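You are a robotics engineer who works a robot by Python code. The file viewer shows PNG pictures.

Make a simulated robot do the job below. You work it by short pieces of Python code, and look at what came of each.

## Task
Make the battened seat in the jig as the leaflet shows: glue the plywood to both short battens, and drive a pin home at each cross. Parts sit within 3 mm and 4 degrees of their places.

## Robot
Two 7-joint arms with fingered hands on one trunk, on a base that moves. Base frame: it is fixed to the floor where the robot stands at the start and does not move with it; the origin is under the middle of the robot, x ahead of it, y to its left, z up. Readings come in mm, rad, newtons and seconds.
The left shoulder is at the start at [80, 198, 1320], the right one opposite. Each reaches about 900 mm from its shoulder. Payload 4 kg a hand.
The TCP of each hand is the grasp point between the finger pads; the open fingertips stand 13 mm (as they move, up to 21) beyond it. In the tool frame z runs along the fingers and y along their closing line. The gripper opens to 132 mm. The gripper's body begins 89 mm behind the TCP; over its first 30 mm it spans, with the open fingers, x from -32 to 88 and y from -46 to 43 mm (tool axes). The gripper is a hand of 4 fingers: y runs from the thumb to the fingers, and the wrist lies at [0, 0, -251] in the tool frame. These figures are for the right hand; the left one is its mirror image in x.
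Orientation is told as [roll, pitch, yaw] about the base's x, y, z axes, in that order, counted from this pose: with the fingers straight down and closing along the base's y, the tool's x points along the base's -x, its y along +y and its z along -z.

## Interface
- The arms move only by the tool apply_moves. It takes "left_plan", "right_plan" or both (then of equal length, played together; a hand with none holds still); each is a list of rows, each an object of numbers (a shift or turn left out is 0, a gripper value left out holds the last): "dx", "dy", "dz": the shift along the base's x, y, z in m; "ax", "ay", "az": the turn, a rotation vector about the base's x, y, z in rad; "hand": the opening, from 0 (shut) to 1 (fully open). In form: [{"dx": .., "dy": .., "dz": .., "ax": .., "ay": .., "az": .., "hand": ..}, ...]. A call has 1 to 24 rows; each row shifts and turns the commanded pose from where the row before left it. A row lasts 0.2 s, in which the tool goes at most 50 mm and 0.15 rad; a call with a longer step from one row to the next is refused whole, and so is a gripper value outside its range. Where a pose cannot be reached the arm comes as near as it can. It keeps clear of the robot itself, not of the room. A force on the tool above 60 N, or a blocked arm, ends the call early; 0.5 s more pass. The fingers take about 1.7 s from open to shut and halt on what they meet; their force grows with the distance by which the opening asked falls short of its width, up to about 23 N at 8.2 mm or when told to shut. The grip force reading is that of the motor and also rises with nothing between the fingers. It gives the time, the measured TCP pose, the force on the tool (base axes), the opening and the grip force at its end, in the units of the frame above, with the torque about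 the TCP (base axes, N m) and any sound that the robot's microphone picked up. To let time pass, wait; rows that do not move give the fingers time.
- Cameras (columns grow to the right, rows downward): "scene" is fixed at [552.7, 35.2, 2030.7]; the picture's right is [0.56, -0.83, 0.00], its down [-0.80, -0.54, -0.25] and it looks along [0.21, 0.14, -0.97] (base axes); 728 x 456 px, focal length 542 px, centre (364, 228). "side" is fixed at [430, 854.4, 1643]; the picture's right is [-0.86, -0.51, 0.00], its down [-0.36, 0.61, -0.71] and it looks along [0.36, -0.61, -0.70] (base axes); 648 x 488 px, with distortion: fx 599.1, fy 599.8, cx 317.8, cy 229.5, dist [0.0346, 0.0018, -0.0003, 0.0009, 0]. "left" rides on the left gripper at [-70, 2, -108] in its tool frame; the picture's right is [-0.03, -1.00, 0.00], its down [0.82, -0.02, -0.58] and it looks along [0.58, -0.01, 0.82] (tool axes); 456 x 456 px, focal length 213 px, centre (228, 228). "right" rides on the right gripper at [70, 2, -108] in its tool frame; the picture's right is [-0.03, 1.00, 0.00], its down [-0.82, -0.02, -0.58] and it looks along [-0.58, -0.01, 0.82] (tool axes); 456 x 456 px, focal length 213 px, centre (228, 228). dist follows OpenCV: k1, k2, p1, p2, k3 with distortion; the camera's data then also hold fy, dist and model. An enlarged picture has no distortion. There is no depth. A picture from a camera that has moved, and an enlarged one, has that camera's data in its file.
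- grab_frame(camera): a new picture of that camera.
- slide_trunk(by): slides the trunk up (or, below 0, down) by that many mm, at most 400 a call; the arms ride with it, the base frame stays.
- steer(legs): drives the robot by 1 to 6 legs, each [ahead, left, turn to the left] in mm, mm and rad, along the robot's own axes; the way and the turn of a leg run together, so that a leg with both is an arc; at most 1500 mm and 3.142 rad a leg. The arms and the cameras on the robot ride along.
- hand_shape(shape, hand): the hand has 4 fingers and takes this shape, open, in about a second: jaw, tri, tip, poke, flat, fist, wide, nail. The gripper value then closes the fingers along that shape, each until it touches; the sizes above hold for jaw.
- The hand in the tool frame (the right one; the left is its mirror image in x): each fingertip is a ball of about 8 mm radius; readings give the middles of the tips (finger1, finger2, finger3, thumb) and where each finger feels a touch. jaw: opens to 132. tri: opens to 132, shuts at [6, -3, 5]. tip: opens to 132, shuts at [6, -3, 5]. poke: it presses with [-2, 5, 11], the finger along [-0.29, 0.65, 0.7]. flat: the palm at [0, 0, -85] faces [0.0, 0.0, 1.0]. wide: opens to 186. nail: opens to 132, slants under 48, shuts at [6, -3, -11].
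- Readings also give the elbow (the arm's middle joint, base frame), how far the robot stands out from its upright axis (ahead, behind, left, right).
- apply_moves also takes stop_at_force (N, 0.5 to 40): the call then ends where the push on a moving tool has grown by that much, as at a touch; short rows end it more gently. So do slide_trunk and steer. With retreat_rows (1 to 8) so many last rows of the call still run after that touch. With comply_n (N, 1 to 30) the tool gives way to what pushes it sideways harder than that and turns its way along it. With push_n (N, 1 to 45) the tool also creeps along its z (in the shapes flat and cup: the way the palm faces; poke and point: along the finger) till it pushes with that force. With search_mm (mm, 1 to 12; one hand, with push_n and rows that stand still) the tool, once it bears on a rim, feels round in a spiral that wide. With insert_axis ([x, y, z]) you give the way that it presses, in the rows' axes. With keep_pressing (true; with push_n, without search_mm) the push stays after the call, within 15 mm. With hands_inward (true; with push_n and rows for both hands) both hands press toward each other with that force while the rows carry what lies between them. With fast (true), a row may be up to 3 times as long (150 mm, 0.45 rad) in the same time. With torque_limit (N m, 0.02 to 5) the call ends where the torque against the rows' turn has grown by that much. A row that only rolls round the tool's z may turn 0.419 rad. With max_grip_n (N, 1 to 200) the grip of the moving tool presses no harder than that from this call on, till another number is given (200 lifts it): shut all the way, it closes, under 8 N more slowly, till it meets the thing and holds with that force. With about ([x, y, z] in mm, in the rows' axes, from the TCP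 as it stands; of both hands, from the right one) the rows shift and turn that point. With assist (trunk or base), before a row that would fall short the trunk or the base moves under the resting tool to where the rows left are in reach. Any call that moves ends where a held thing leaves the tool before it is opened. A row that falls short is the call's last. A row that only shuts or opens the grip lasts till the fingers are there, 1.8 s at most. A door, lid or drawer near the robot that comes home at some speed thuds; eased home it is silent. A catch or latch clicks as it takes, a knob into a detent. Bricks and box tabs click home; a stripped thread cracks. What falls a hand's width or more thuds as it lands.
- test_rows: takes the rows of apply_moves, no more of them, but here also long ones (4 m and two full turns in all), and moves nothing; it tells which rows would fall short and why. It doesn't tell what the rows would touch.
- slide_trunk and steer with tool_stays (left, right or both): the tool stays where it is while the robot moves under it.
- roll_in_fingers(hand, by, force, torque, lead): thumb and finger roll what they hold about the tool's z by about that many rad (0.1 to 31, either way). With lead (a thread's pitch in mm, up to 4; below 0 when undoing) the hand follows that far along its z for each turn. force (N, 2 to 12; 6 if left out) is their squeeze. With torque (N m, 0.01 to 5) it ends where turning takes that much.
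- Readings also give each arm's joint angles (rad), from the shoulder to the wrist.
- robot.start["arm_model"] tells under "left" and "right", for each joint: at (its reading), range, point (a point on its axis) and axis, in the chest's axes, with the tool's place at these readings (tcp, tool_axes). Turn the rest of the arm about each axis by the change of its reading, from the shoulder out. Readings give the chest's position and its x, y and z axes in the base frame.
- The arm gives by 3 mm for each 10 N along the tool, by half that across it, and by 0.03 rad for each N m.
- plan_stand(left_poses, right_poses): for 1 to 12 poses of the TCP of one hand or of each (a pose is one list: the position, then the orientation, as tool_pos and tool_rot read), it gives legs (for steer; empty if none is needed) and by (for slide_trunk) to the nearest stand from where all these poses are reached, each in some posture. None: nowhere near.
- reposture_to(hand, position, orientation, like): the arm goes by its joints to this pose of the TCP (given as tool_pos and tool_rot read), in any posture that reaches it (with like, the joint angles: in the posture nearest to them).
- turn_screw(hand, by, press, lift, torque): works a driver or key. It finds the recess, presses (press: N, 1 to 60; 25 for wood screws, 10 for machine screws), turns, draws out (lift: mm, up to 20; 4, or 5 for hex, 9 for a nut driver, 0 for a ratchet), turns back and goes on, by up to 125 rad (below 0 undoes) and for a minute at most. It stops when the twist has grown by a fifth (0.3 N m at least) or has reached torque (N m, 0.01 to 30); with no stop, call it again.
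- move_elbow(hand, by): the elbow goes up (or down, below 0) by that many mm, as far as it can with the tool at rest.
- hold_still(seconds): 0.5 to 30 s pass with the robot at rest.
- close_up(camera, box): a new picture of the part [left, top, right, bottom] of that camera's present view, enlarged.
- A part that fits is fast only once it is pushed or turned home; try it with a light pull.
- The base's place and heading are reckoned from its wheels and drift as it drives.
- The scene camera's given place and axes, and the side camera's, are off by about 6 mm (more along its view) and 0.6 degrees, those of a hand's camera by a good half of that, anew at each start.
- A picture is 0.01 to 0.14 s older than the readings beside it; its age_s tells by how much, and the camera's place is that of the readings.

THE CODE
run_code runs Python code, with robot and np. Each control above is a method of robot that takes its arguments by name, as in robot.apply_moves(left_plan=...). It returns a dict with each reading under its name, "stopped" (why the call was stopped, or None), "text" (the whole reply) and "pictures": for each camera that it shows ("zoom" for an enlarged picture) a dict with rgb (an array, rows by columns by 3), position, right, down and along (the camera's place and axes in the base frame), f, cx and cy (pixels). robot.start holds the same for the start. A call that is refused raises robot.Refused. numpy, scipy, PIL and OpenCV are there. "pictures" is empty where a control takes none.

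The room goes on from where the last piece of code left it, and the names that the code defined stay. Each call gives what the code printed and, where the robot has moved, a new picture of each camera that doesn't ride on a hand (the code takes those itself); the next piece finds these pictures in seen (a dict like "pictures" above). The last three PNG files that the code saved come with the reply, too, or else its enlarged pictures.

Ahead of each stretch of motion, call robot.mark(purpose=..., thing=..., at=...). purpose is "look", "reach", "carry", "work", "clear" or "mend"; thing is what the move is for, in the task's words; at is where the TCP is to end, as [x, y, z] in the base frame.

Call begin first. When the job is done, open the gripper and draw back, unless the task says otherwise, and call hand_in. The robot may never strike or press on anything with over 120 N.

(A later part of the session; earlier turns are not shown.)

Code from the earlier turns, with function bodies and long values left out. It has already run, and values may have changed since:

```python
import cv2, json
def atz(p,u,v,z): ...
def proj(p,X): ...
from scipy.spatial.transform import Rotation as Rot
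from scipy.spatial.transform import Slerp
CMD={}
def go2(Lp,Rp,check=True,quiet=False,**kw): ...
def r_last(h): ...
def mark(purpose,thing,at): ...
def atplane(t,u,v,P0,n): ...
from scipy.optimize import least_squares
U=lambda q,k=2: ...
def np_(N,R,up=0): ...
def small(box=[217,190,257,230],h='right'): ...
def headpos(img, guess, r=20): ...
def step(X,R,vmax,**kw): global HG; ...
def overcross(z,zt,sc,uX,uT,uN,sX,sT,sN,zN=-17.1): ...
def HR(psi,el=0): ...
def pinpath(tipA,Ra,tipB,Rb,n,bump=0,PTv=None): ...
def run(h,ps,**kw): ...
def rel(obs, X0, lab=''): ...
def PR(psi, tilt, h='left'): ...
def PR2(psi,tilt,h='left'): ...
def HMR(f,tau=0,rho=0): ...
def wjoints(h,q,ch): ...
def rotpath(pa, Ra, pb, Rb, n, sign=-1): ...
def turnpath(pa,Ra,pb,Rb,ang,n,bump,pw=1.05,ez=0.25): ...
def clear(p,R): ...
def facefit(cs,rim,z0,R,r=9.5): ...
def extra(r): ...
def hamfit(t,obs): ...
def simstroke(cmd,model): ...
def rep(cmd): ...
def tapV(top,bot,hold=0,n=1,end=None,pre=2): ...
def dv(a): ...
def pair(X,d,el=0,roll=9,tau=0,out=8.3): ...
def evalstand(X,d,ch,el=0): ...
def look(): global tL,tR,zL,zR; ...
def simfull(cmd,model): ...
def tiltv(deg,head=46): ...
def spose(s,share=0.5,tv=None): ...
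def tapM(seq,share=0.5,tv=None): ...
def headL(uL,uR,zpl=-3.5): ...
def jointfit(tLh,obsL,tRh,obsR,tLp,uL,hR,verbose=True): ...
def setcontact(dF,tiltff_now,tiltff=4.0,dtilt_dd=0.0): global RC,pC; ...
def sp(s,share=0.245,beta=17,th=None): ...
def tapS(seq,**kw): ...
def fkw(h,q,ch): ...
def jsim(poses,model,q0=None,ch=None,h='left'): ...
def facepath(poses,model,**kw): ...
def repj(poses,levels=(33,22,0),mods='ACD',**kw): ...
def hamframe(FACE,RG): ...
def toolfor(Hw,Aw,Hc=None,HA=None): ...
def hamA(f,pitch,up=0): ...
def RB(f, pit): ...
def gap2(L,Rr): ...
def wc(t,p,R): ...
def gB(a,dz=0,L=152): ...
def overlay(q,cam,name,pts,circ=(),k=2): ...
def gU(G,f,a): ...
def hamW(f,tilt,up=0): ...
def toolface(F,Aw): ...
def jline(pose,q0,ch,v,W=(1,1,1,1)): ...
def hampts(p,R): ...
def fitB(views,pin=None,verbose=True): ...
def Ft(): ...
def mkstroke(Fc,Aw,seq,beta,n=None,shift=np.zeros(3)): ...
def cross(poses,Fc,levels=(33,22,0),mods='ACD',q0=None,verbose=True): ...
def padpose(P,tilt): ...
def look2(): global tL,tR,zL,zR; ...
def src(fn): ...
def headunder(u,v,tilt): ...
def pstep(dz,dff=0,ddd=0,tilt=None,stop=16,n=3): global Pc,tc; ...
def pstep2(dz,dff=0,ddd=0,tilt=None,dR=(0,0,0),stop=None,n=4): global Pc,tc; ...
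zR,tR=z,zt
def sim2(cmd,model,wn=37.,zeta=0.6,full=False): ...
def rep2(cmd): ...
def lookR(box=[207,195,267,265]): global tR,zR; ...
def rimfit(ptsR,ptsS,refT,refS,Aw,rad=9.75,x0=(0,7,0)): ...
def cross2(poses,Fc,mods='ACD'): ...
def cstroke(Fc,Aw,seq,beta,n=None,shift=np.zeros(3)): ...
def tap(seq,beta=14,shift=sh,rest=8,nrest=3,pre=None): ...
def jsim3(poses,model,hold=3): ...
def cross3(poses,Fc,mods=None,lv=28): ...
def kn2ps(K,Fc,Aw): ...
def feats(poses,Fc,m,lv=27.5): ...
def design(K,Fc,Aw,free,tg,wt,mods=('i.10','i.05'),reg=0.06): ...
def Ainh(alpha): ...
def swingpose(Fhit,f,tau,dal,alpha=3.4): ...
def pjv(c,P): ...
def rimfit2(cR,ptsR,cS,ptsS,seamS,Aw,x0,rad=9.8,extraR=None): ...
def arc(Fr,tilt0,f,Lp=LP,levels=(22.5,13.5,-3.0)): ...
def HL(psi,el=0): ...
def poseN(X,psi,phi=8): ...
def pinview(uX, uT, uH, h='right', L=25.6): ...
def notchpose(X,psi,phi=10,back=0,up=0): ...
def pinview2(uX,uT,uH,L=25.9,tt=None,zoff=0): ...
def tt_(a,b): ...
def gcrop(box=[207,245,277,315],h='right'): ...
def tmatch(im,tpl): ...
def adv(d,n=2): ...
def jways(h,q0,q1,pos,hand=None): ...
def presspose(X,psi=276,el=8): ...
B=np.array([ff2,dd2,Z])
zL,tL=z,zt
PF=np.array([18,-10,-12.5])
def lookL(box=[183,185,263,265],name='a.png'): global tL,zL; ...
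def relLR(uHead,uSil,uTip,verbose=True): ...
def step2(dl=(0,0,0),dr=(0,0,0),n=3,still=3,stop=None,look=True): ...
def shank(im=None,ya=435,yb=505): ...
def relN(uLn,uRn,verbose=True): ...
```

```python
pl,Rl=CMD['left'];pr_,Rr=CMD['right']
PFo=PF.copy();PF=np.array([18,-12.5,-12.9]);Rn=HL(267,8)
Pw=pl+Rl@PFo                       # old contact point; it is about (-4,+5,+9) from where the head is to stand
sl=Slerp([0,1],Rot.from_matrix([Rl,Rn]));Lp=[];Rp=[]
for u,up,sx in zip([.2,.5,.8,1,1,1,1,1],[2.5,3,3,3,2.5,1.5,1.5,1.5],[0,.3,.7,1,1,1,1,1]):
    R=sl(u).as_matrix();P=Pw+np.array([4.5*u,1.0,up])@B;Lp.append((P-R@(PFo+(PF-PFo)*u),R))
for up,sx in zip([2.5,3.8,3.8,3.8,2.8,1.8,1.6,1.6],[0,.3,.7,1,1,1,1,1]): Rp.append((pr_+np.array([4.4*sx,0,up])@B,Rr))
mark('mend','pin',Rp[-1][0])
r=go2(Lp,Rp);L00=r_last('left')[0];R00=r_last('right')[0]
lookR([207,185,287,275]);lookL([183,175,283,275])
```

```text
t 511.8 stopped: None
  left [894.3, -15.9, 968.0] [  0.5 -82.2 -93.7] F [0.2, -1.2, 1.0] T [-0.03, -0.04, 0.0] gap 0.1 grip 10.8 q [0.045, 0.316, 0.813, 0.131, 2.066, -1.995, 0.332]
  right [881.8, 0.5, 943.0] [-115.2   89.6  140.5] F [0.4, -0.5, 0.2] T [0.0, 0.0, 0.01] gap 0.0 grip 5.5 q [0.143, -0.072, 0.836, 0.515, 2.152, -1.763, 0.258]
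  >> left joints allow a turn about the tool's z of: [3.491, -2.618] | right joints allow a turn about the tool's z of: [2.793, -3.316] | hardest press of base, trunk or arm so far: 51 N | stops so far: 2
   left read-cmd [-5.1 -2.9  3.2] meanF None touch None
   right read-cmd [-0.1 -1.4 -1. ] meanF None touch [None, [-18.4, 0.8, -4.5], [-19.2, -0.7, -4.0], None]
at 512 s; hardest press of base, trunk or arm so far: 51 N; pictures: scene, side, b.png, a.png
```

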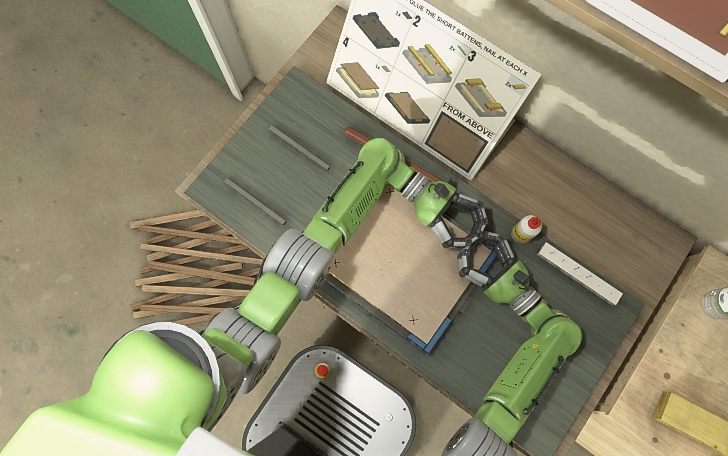

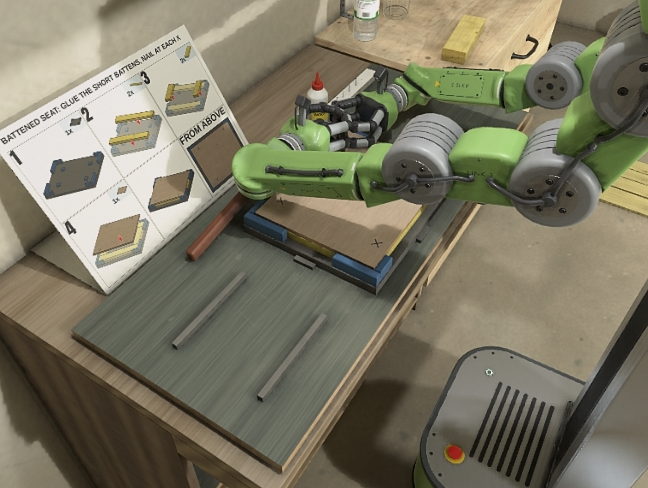

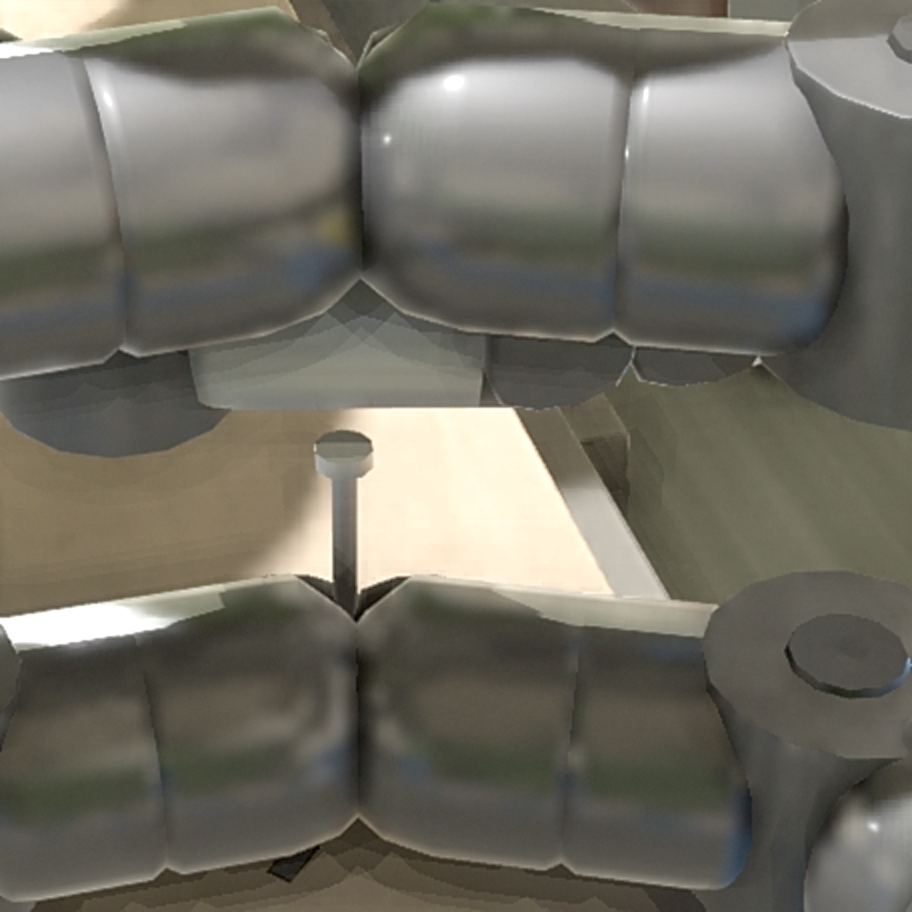

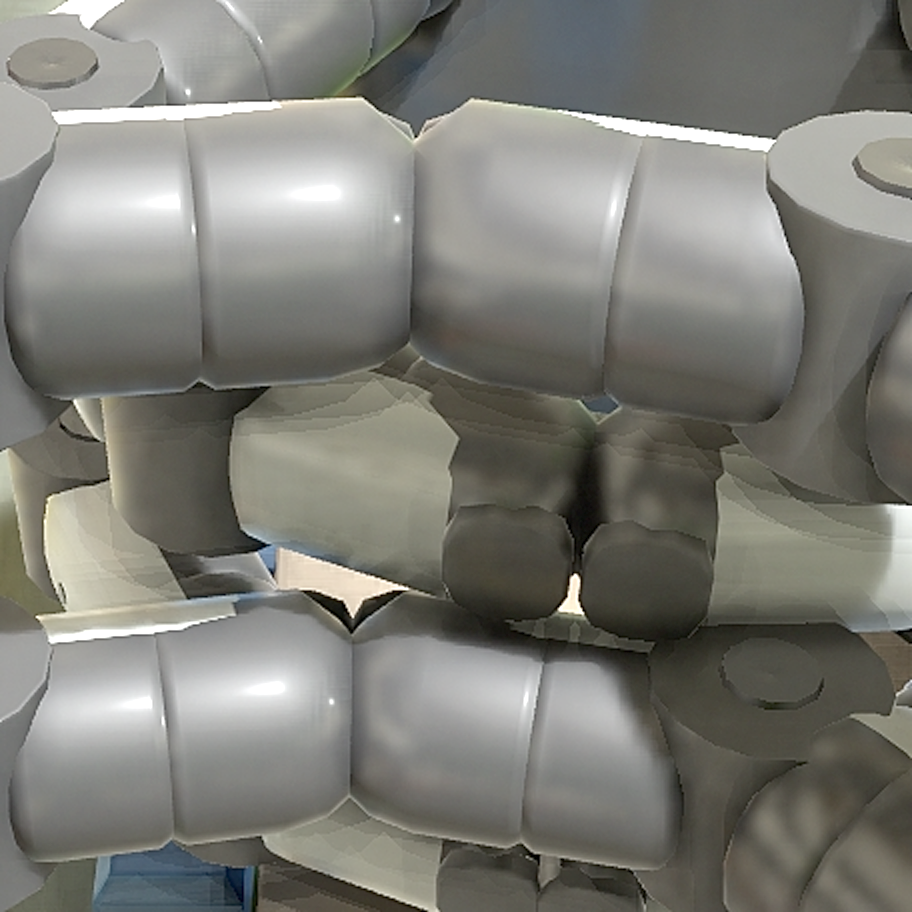

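```python
def relN(uLn,uRn,uHead=None,verbose=True):
    global HnR
    Rl=r_last('left')[1];Rr=r_last('right')[1];NL=np.array([18.3,1.6,-2.5]);NR=np.array([17.7,0.3,-2.5])
    if uHead is not None: HnR=atplane(tR,uHead[0]/2,uHead[1]/2,[0,0,-4.0],np.array([0,0,1.]))
    def f(x): return np.r_[np.array(proj(wc(tR,np.zeros(3),Rr),x+Rl@NL))*2-uLn,np.array(proj(wc(tL,x,Rl),Rr@NR))*2-uRn]/15
    s=least_squares(f,np.array([10,0,18.]));x=s.x;v=B@(x+Rl@PF-Rr@HnR)
    if verbose: print('head',HnR.round(2),'PF-head',v.round(2),'res',s.fun.round(2))
    return v
v=relN((627,326),(577,571),(343,445))
print('tip z by reading',r_last('right')[0][2]+HnR[0]-26.2)
mark('work','pin',CMD['left'][0]-v@B)
step2((-v[0]*0.8,-v[1]-0.3,-(v[2]-8.6)),(0,0,-0.8),n=3,still=2,look=False)
lookR([207,185,287,275]);lookL([183,175,283,275])
```

```text
head [-3.15 -0.26 -4.  ] PF-head [-0.04  4.83 10.81] res [ 0.39 -0.04 -0.46 -0.15]
tip z by reading 913.6451602772992
L [-0.5 -3.3 -3.4] F [-0.2  1.2 -0.8] T [-0.02, -0.04, 0.0] rot [-0.1 -0.1 -0.1] | R [ 0.2  0.3 -0.2] F [ 0.  -1.3  2.4] chest [ 327.4    5.6 1326.7]
   touch [None, None, [10.9, -25.7, -11.2], None] [None, [-19.1, -0.5, -5.0], [-18.3, -1.0, -4.5], None] [17.9, -3.7, -11.7] []
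at 513 s; hardest press of base, trunk or arm so far: 51 N; pictures: scene, side, b.png, a.png
```

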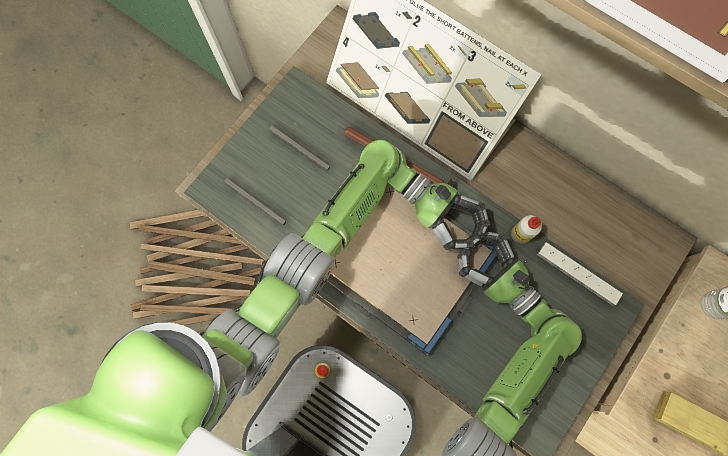

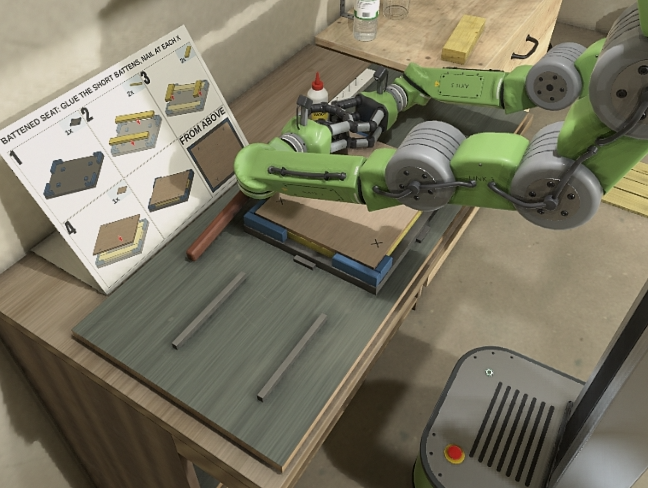

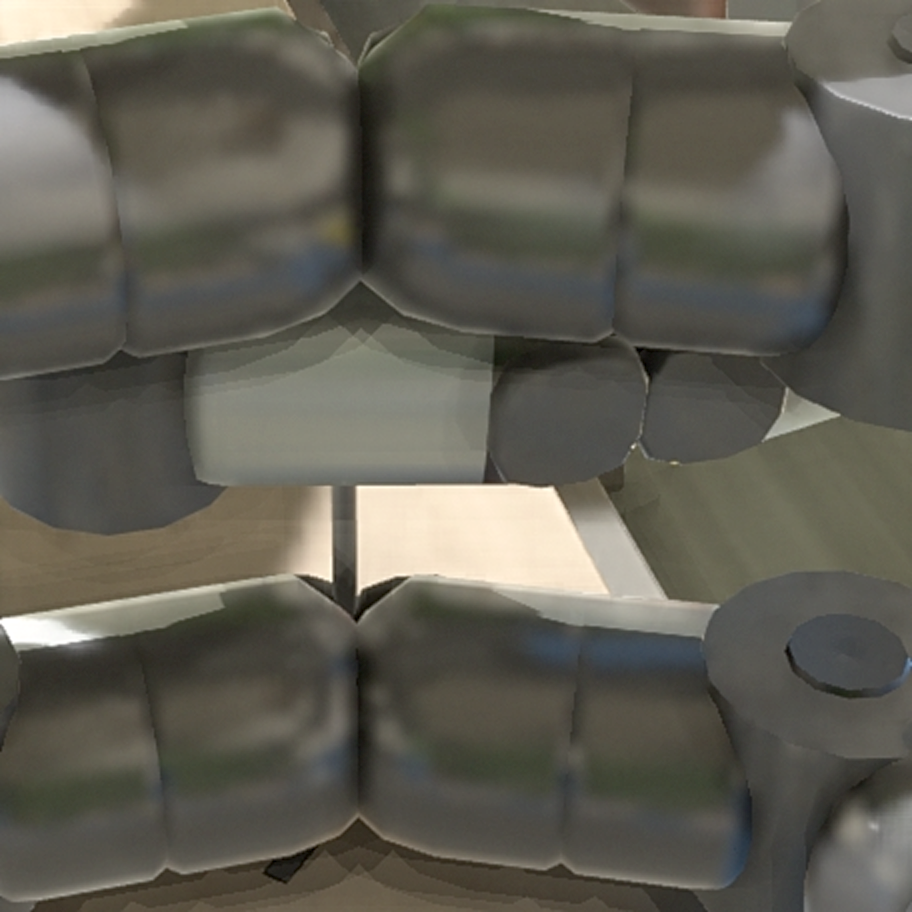

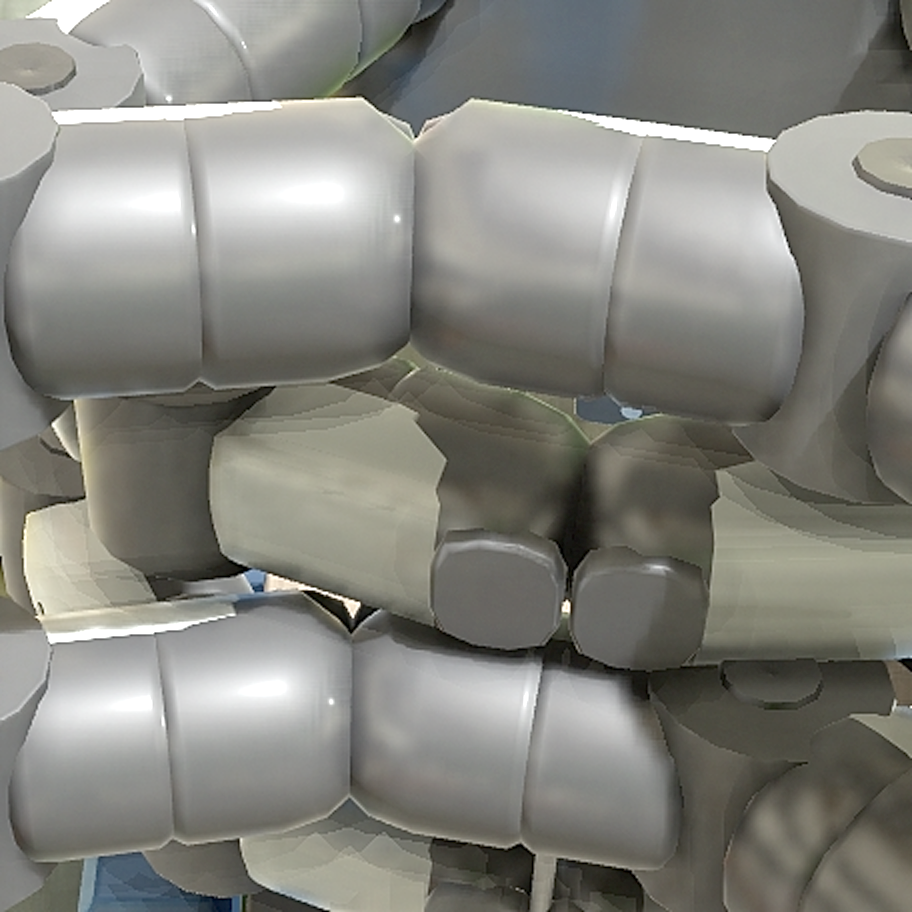

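```python
v=relN((640,402),(567,599))
Rl=r_last('left')[1];Rr=r_last('right')[1]
x=v@B-Rl@PF+Rr@HnR
print('touch pt in right tool',(Rr.T@(x+Rl@np.array([10.9,-25.7,-11.2]))).round(1))
for y in(-6,-12.5,-18,-25): print(y,(Rr.T@(x+Rl@np.array([17.9,y,-11.7-0.18*(-y-3.7)]))).round(1))
lookL([213,215,283,295])
```

```text
head [-3.15 -0.26 -4.  ] PF-head [-0.01  0.29  8.89] res [ 0.21 -0.02 -0.24 -0.08]
touch pt in right tool [ 12.4 -12.9  -8.8]
-6 [ 5.8  6.2 -3.2]
-12.5 [ 5.9 -0.4 -3.3]
-18 [ 6.  -6.  -3.4]
-25 [  6.1 -13.1  -3.5]
at 513 s; hardest press of base, trunk or arm so far: 51 N; pictures: a.png
```

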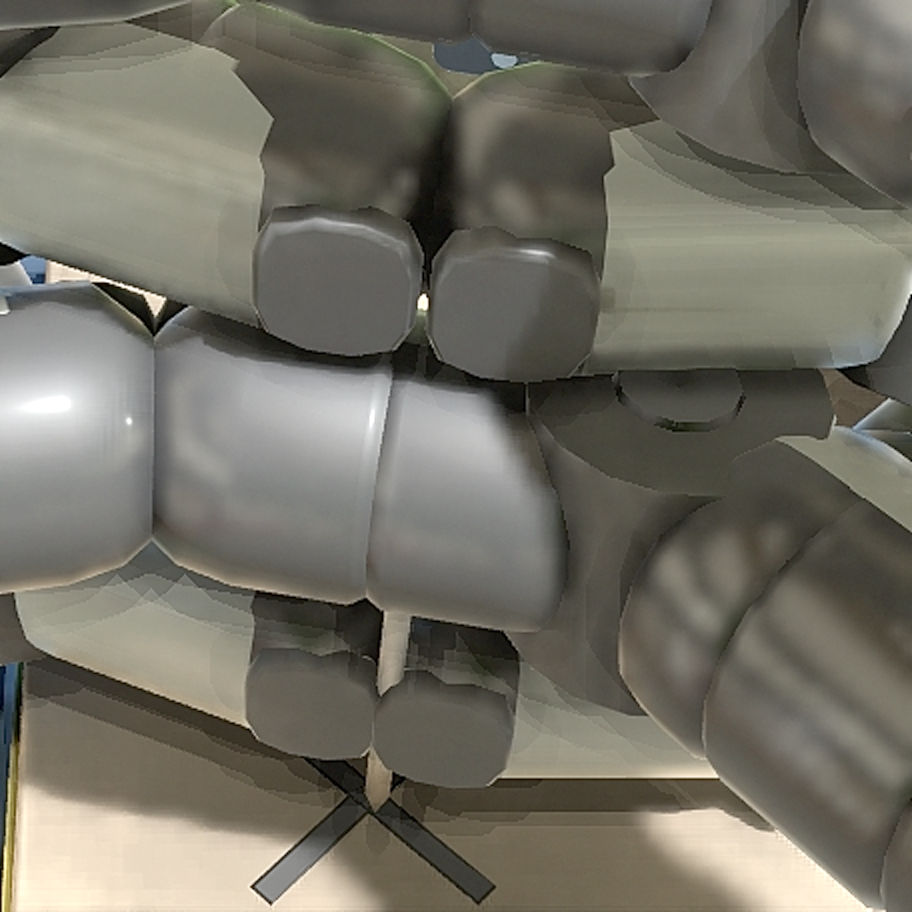

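```python
BOXR=[207,185,287,275];BOXL=[203,215,283,295]
def grab2():
    global zR,tR,zL,tL
    lookR(BOXR);lookL(BOXL)
    return cv2.cvtColor(U(zR),cv2.COLOR_RGB2GRAY).astype(np.float32),cv2.cvtColor(U(zL),cv2.COLOR_RGB2GRAY).astype(np.float32)
mark('work','pin',CMD['left'][0]-[0,0,4.5])
step2((0,0.6,-4.5),(0,0,0.5),n=3,still=3,look=False)
gR,gL=grab2()
```

```text
L [-0.8 -3.8 -5. ] F [-0.3 -0.4  4.3] T [0.01, 0.09, 0.0] rot [-0.1 -0.1 -0.1] | R [ 0.1  0.3 -0.3] F [ 1.2 -0.   2.7] chest [ 326.9    5.4 1326.8]
   touch None [None, [-18.0, 0.7, -4.5], [-19.1, -1.1, -4.3], None] [17.9, -3.7, -11.7] []
at 514 s; hardest press of base, trunk or arm so far: 51 N; pictures: scene, side, b.png, a.png
```

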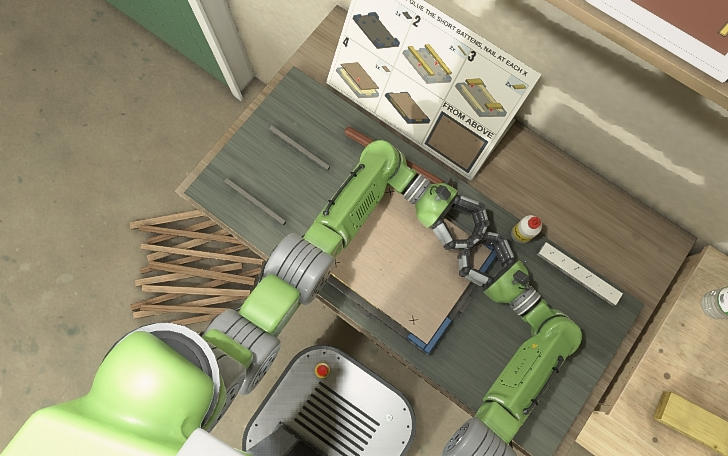

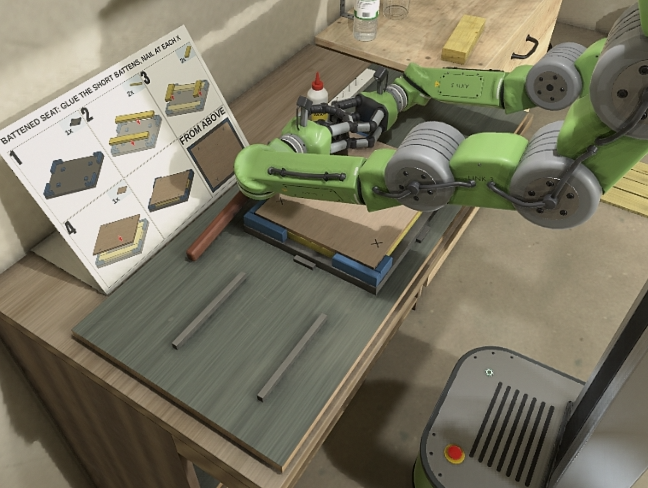

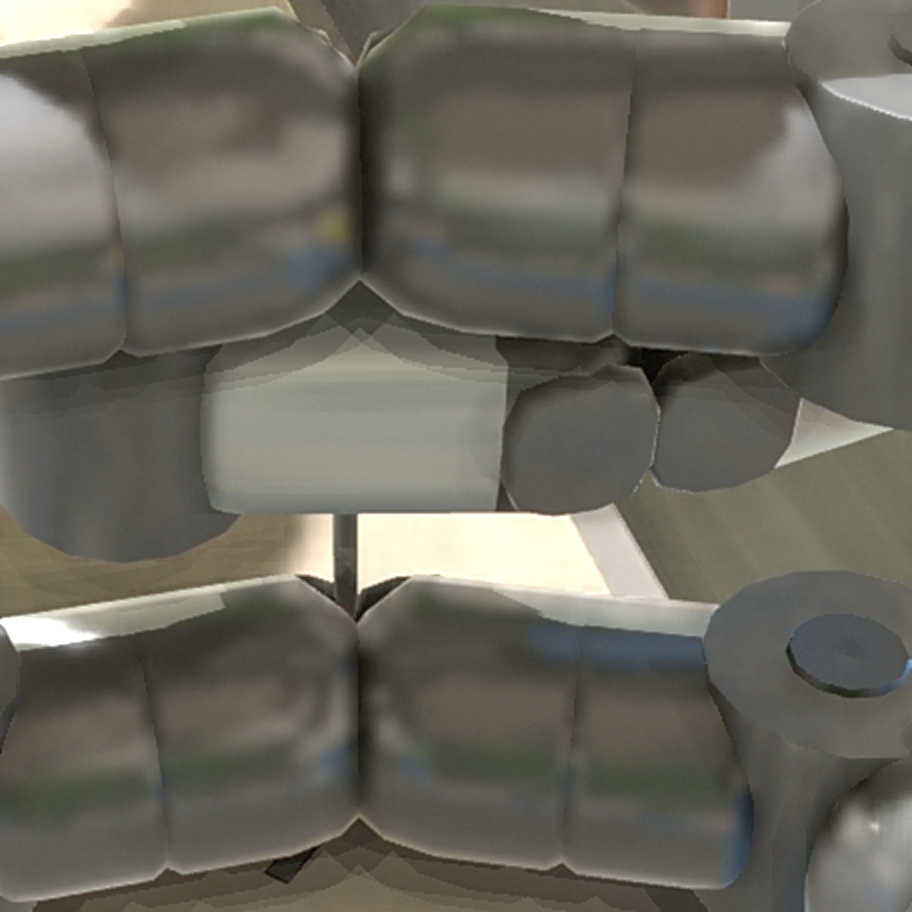

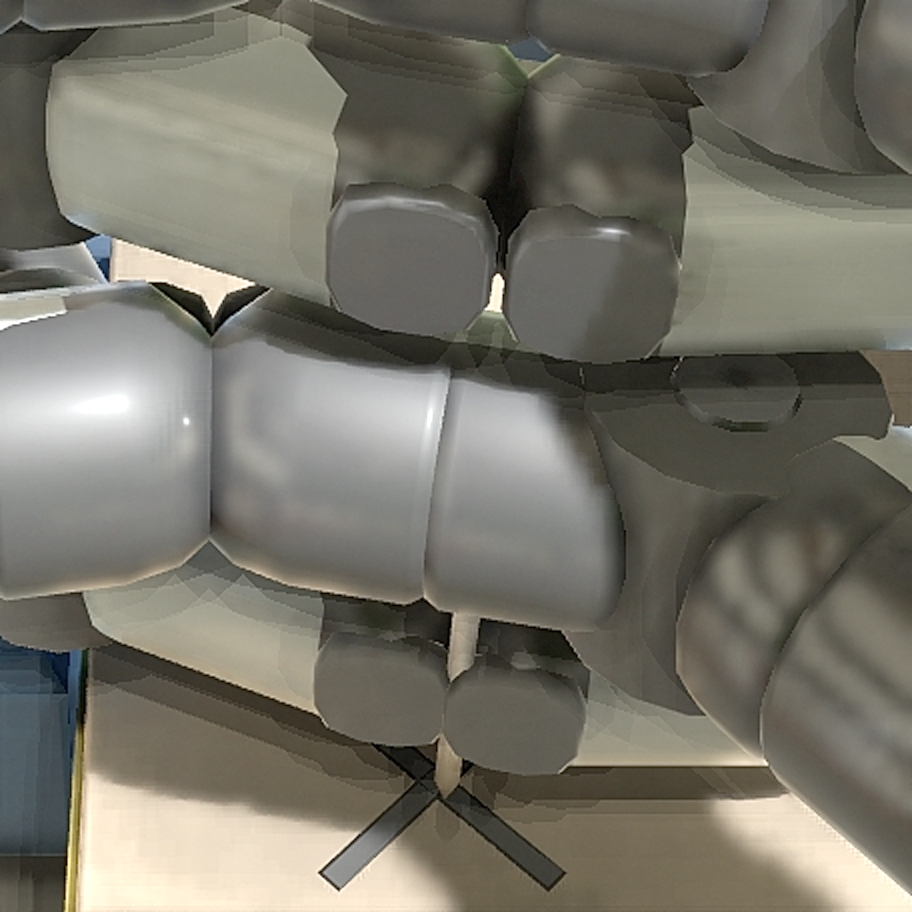

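```python
TPS={'Ln':('R',(520,375,780,485),(652,430)),'Xr':('R',(255,852,325,895),(280,875)),'Rn':('L',(340,205,670,335),(501,274)),'Xl':('L',(305,825,580,900),(443,800))}
def mkT(gR,gL):
    global TT
    TT={k:((gR if c=='R' else gL)[b[1]:b[3],b[0]:b[2]].copy(),np.array(u)-b[:2],c) for k,(c,b,u) in TPS.items()}
def findT(gR,gL):
    o={}
    for k,(t_,off_,c) in TT.items():
        im=np.pad(gR if c=='R' else gL,20,mode='edge');b=TPS[k][1];x0,y0=max(b[0]-80,0),max(b[1]-90,0);sub=im[y0:b[3]+130,x0:b[2]+120]
        try: uv,v_=tmatch(sub,t_);o[k]=(uv+[x0-20,y0-20]+off_,v_)
        except Exception: o[k]=(np.array(TPS[k][2],float),0)
    return o
def solveLR(o,ref=None):
    Rl=r_last('left')[1];Rr=r_last('right')[1];NL=np.array([18.3,1.6,-2.5]);NR=np.array([17.7,0.3,-2.5]);XA=XARM
    def f(x):
        l,r_=x[:3],x[3:];cR=wc(tR,r_,Rr);cL=wc(tL,l,Rl)
        w=lambda k:1.0 if o[k][1]>.6 else .02
        e=np.r_[(np.array(proj(cR,l+Rl@NL))*2-o['Ln'][0])*w('Ln'),(np.array(proj(cR,XA))*2-o['Xr'][0])*w('Xr'),(np.array(proj(cL,r_+Rr@NR))*2-o['Rn'][0])*w('Rn'),(np.array(proj(cL,np.zeros(3)))*2-o['Xl'][0])*w('Xl')]
        return e/15
    s=least_squares(f,np.r_[np.array([0,0,33.7])-Rl@PF,-Rr@np.array([-29.4,0,-4])]);x=s.x
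    return B@(x[:3]+Rl@PF),B@(x[3:]+Rr@np.array([-18,0,-4.])),np.abs(s.fun).max()
Rr=r_last('right')[1];XARM=atz(wc(tR,-Rr@np.array([-29.4,-0.26,-4]),Rr),280/2,875/2,0);print(XARM)
mkT(gR,gL);l0,r0,e_=solveLR(findT(gR,gL));print(l0.round(2),r0.round(2),e_)
HIST=[]
def pressloop(n,dz=4.5,ffw=(-0.9,0.0),Fmax=55):
    global gR,gL,dLc,dRc
    for i in range(n):
        big=np.abs(dLc[:2]).max()>1.3
        d=(-0.8*dLc[0]+(0 if big else ffw[0]),-0.8*dLc[1]+(0 if big else ffw[1]),0 if big else -dz)
        dr=(-0.6*dRc[0],-0.6*dRc[1],0)
        r,fl,fr=step2(d,dr,n=2,still=3,look=False);gR,gL=grab2();o=findT(gR,gL);l,r_,e_=solveLR(o);dLc=l-l0;dRc=r_-r0
        HIST.append((d,dr,fl,fr,dLc,dRc));print('   cmd',np.round(d,1),'dL',dLc.round(2),'dR',dRc.round(2),'res',round(e_,2),[round(o[k][1],2) for k in o])
        if r['stopped'] or dLc[2]<-1.6 or fl[2]>Fmax or min(o[k][1] for k in('Ln','Rn','Xl'))<.6: break
dLc=np.zeros(3);dRc=np.zeros(3)
mark('work','pin',CMD['left'][0]-[0,0,14])
pressloop(3,dz=4.0,ffw=(-0.6,0))
```

```text
[-6.3707874  -7.18083975  0.        ]
[ 1.07 -1.15 34.65] [ 0.37 -1.23 12.64] 0.3850259685856675
L [-0.2 -4.  -5.5] F [-0.5  0.1 12.1] T [0.21, 0.18, -0.02] rot [-0.1 -0.1  0.3] | R [-0.1  0.4 -0.4] F [2.2 0.5 1.2] chest [ 325.7    5.1 1327.1]
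   touch [None, None, [20.9, -7.4, -10.0], None] [None, [-18.9, 0.0, -5.0], [-19.2, -0.7, -3.6], None] [17.9, -3.7, -11.7] []
   cmd [-0.6  0.  -4. ] dL [ 0.3   0.21 -0.63] dR [-0.11 -0.02  0.04] res 0.41 [0.93, 0.99, 0.83, 0.99]
L [ 0.7 -2.8 -6.5] F [-1.2 -0.4 19.3] T [0.34, 0.27, -0.01] rot [ 0.1 -0.2  0.3] | R [-0.5  0.3 -0.3] F [ 2.8  1.4 -0.9] chest [ 325.2    5.3 1327.1]
   touch [None, None, [21.8, -9.5, -10.5], None] [None, [-18.4, 0.0, -4.1], [-19.0, 0.4, -4.6], None] [17.9, -3.7, -11.7] []
   cmd [-0.8 -0.2 -4. ] dL [ 0.45  0.28 -0.72] dR [-0.51 -0.06 -0.08] res 0.03 [0.9, 0.97, 0.47, 0.93]
at 517 s; hardest press of base, trunk or arm so far: 51 N; pictures: scene, side, b.png, a.png
```

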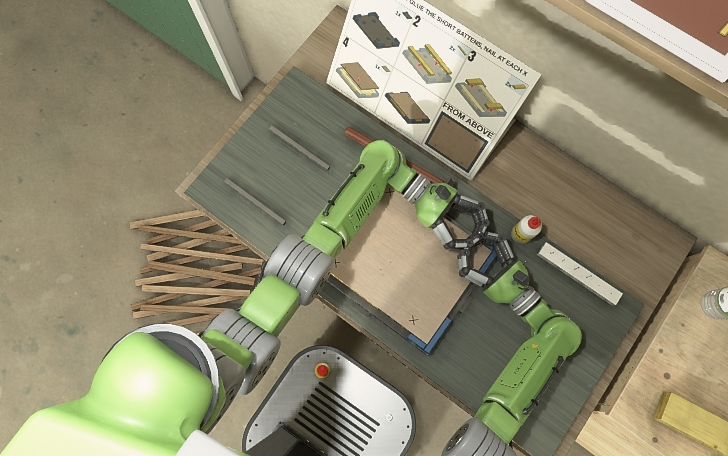

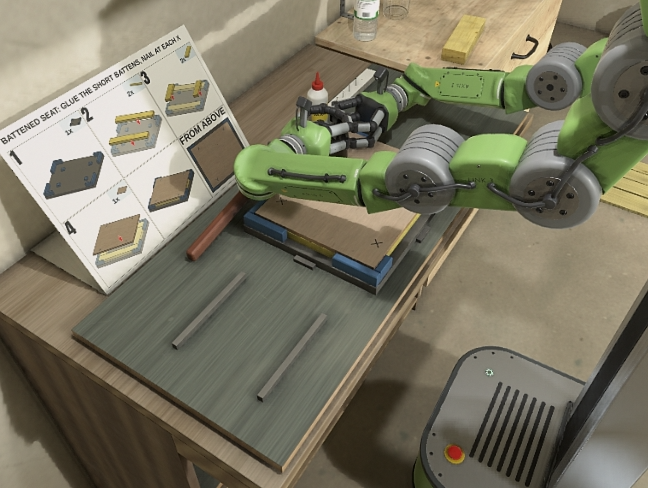

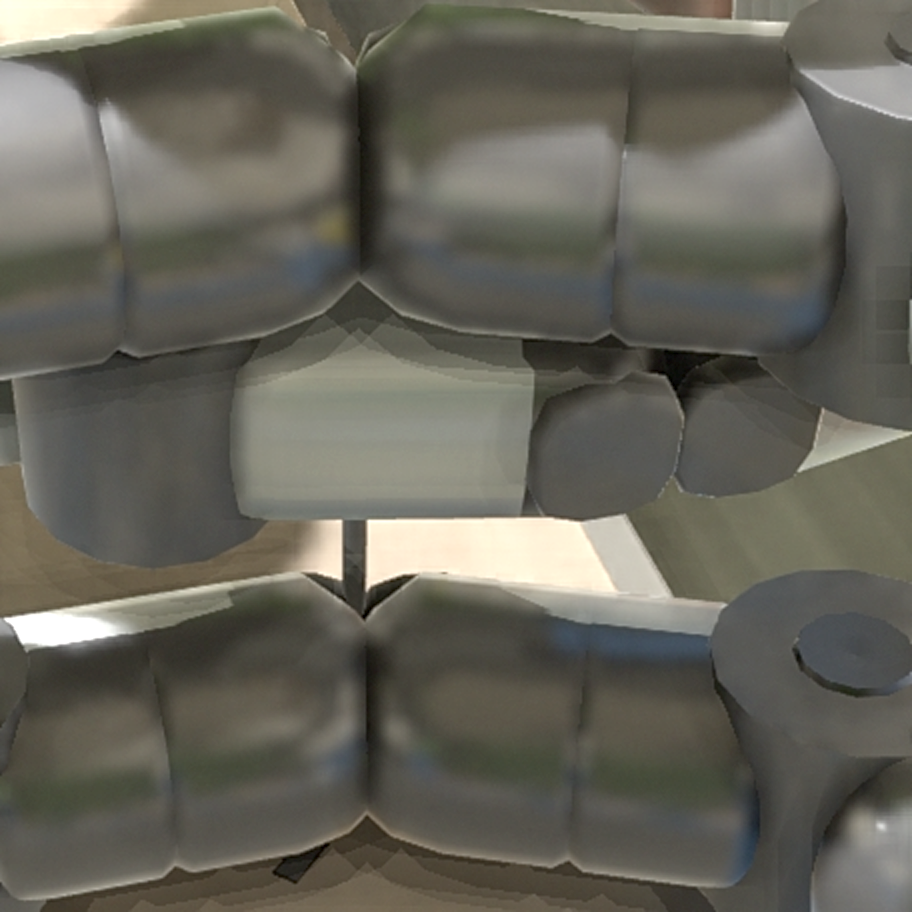

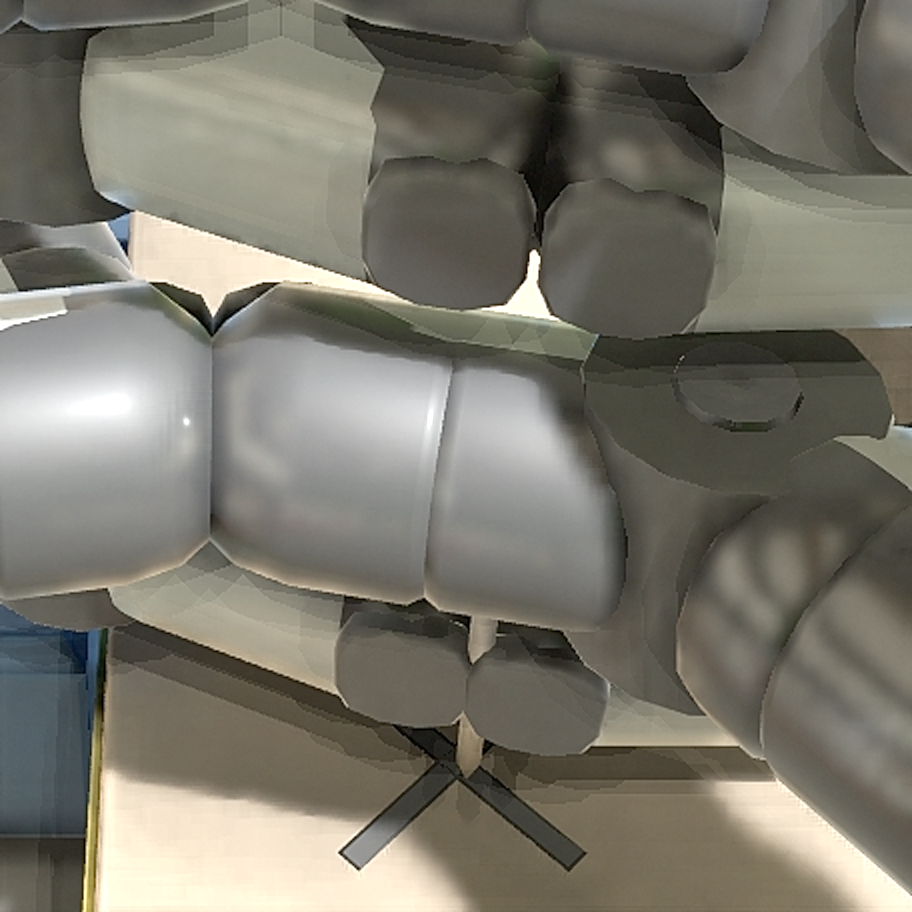

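```python
def retpl(o):
    for k in TPS:
        c,b,u=TPS[k];d=np.round(o[k][0]-np.array(u)).astype(int)
        TPS[k]=(c,(b[0]+d[0],b[1]+d[1],b[2]+d[0],min(b[3]+d[1],910)),tuple(o[k][0]))
    mkT(gR,gL)
o=findT(gR,gL);o['Rn']=(np.array([538.,248.]),1.0);retpl(o)
TPS['Rn']=('L',(350,150,730,262),(538.,248.));mkT(gR,gL)
l,r_,e_=solveLR(findT(gR,gL));dLc=l-l0;dRc=r_-r0;print(dLc.round(2),dRc.round(2),e_)
def pressloop(n,dz=4.5,ffw=(-0.9,0.0),Fmax=55,zmin=-2.2):
    global gR,gL,dLc,dRc
    for i in range(n):
        big=np.abs(dLc[:2]).max()>1.3
        d=(-0.7*dLc[0]+(0 if big else ffw[0]),-0.7*dLc[1]+(0 if big else ffw[1]),0 if big else -dz)
        fr0=HIST[-1][3] if HIST else np.zeros(3)
        dr=(np.clip(0.22*fr0[0],-.7,.7),np.clip(0.22*fr0[1],-.7,.7),0)
        r,fl,fr=step2(d,dr,n=2,still=3,look=False);gR,gL=grab2();o=findT(gR,gL);l,r_,e_=solveLR(o);dLc=l-l0;dRc=r_-r0
        HIST.append((d,dr,fl,fr,dLc,dRc));print('   cmd',np.round(d,1),np.round(dr,1),'dL',dLc.round(2),'dR',dRc.round(2),'res',round(e_,2),[round(o[k][1],2) for k in o])
        if r['stopped'] or dLc[2]<zmin or fl[2]>Fmax or min(o[k][1] for k in('Ln','Rn','Xl'))<.6: break
        retpl(o)
mark('work','pin',CMD['left'][0]-[0,0,11])
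pressloop(3,dz=3.6,ffw=(-0.7,0))
```

```text
[ 0.69  0.39 -0.56] [-0.74 -0.73  0.61] 0.53534705289325
L [-0.4 -1.8 -7.1] F [-0.9 -0.2 28.6] T [0.45, 0.41, 0.01] rot [ 0.1 -0.2  0.3] | R [ 0.   0.3 -0.1] F [ 2.7  1.2 -1.9] chest [ 324.6    6.2 1326.7]
   touch [None, None, [22.0, -10.0, -11.3], None] [None, [-19.1, 0.1, -5.3], [-17.0, 0.4, -4.1], None] [17.9, -3.7, -11.7] []
   cmd [-1.2 -0.3 -3.6] [0.6 0.3 0. ] dL [ 0.19  1.05 -0.93] dR [-0.94 -0.56  0.48] res 0.49 [0.94, 0.93, 0.97, 0.96]
L [ 0.9 -3.5 -8.3] F [-0.3  0.6 32. ] T [0.51, 0.4, 0.01] rot [ 0.  -0.3  0.3] | R [0.2 0.5 0.1] F [ 1.3 -1.  -3.2] chest [ 324.2    6.2 1327.3]
   touch [None, None, [22.4, -10.1, -11.3], None] [None, [-19.2, -0.6, -5.0], [-18.8, -1.1, -4.7], None] [17.9, -3.7, -11.7] []
   cmd [-0.8 -0.7 -3.6] [0.6 0.3 0. ] dL [ 0.3   0.21 -2.5 ] dR [-0.75 -0.45  0.6 ] res 0.48 [0.83, 0.98, 0.86, 0.95]
at 519 s; hardest press of base, trunk or arm so far: 51 N; pictures: scene, side, b.png, a.png
```

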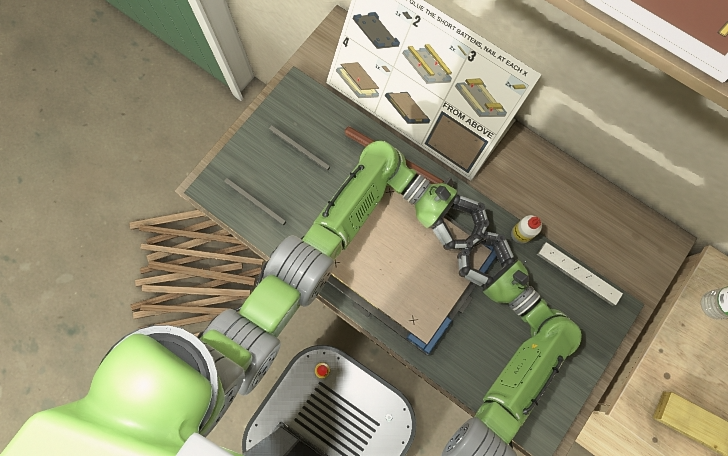

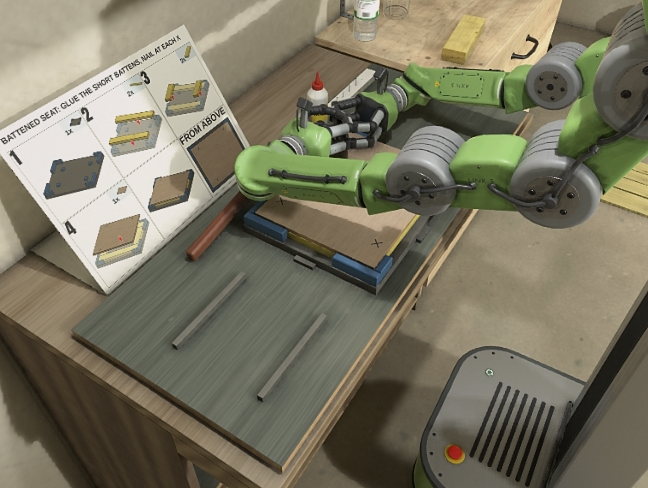

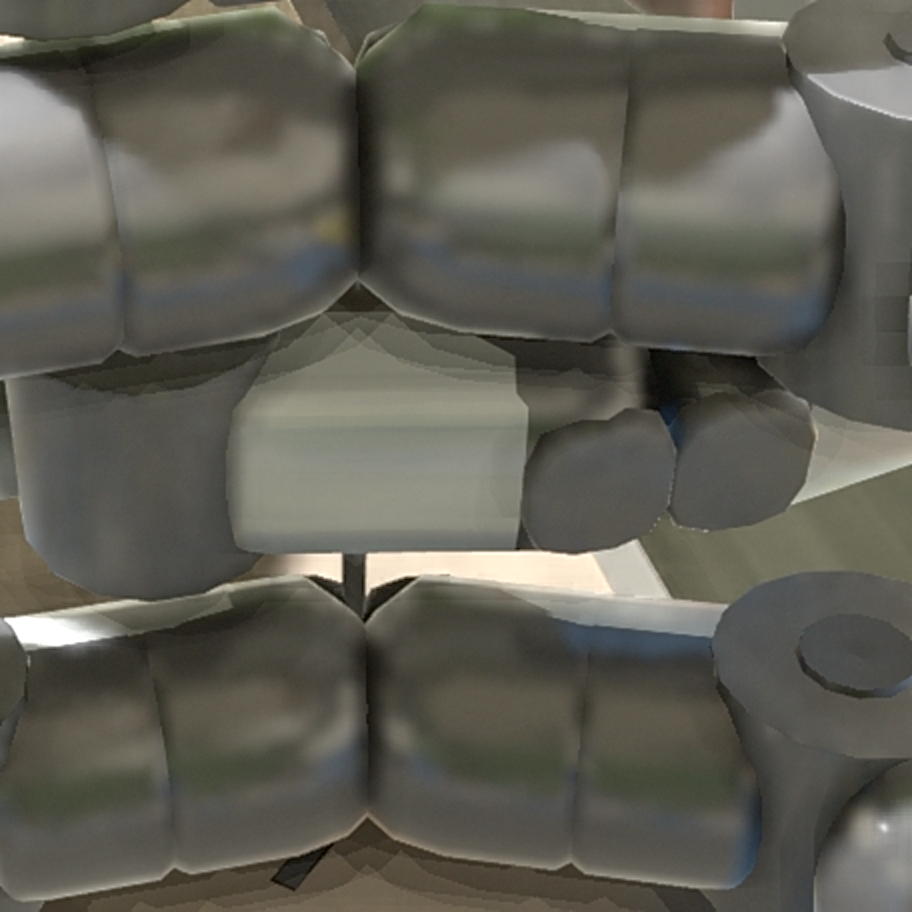

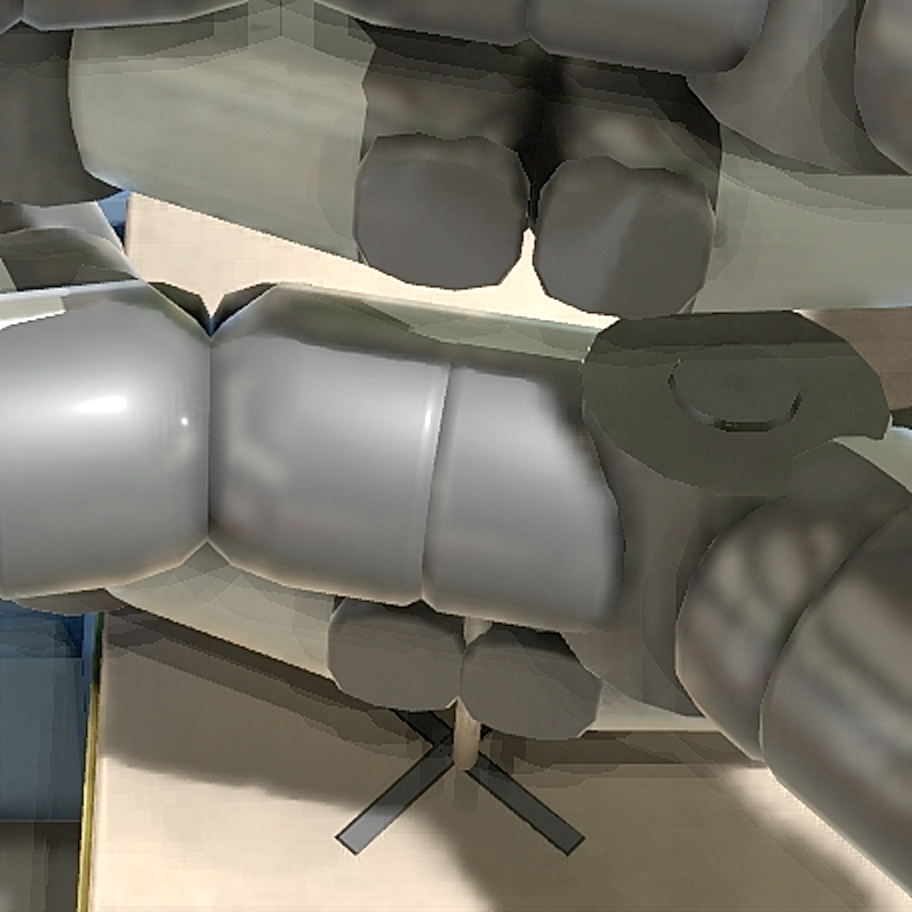

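```python
retpl(findT(gR,gL))
mark('work','pin',CMD['left'][0]-[0,0,8])
pressloop(2,dz=4.0,ffw=(-0.7,0),Fmax=46,zmin=-6)
```

```text
L [ 1.2 -3.7 -8.8] F [-0.1 -0.1 39. ] T [0.61, 0.53, -0.01] rot [ 0.1 -0.3  0.5] | R [0.2 0.  0.7] F [ 1.2  1.2 -3.2] chest [ 322.6    5.7 1327.5]
   touch [None, None, [22.0, -10.7, -11.1], None] [None, [-18.5, -0.3, -5.3], [-18.8, -0.7, -4.7], None] [17.9, -3.7, -11.7] []
   cmd [-0.9 -0.2 -4. ] [ 0.3 -0.2  0. ] dL [ 0.07 -0.12 -3.41] dR [-0.88 -0.89  0.88] res 0.46 [0.94, 0.93, 0.92, 0.99]
L [ 0.6 -2.7 -9.8] F [ 0.3 -0.1 47.1] T [0.72, 0.62, 0.01] rot [ 0.2 -0.4  0.4] | R [0.2 0.  0.9] F [ 2.1  1.  -3. ] chest [ 323.1    5.1 1327.1]
   touch [None, None, [22.4, -11.3, -10.8], None] [None, [-19.8, 0.2, -3.7], [-18.4, -0.7, -3.9], None] [17.9, -3.7, -11.7] []
   cmd [-0.7  0.1 -4. ] [0.3 0.3 0. ] dL [-0.24  0.04 -4.2 ] dR [-0.98 -0.99  0.92] res 0.42 [0.92, 0.95, 0.93, 0.98]
at 521 s; hardest press of base, trunk or arm so far: 51 N; pictures: scene, side, b.png, a.png
```

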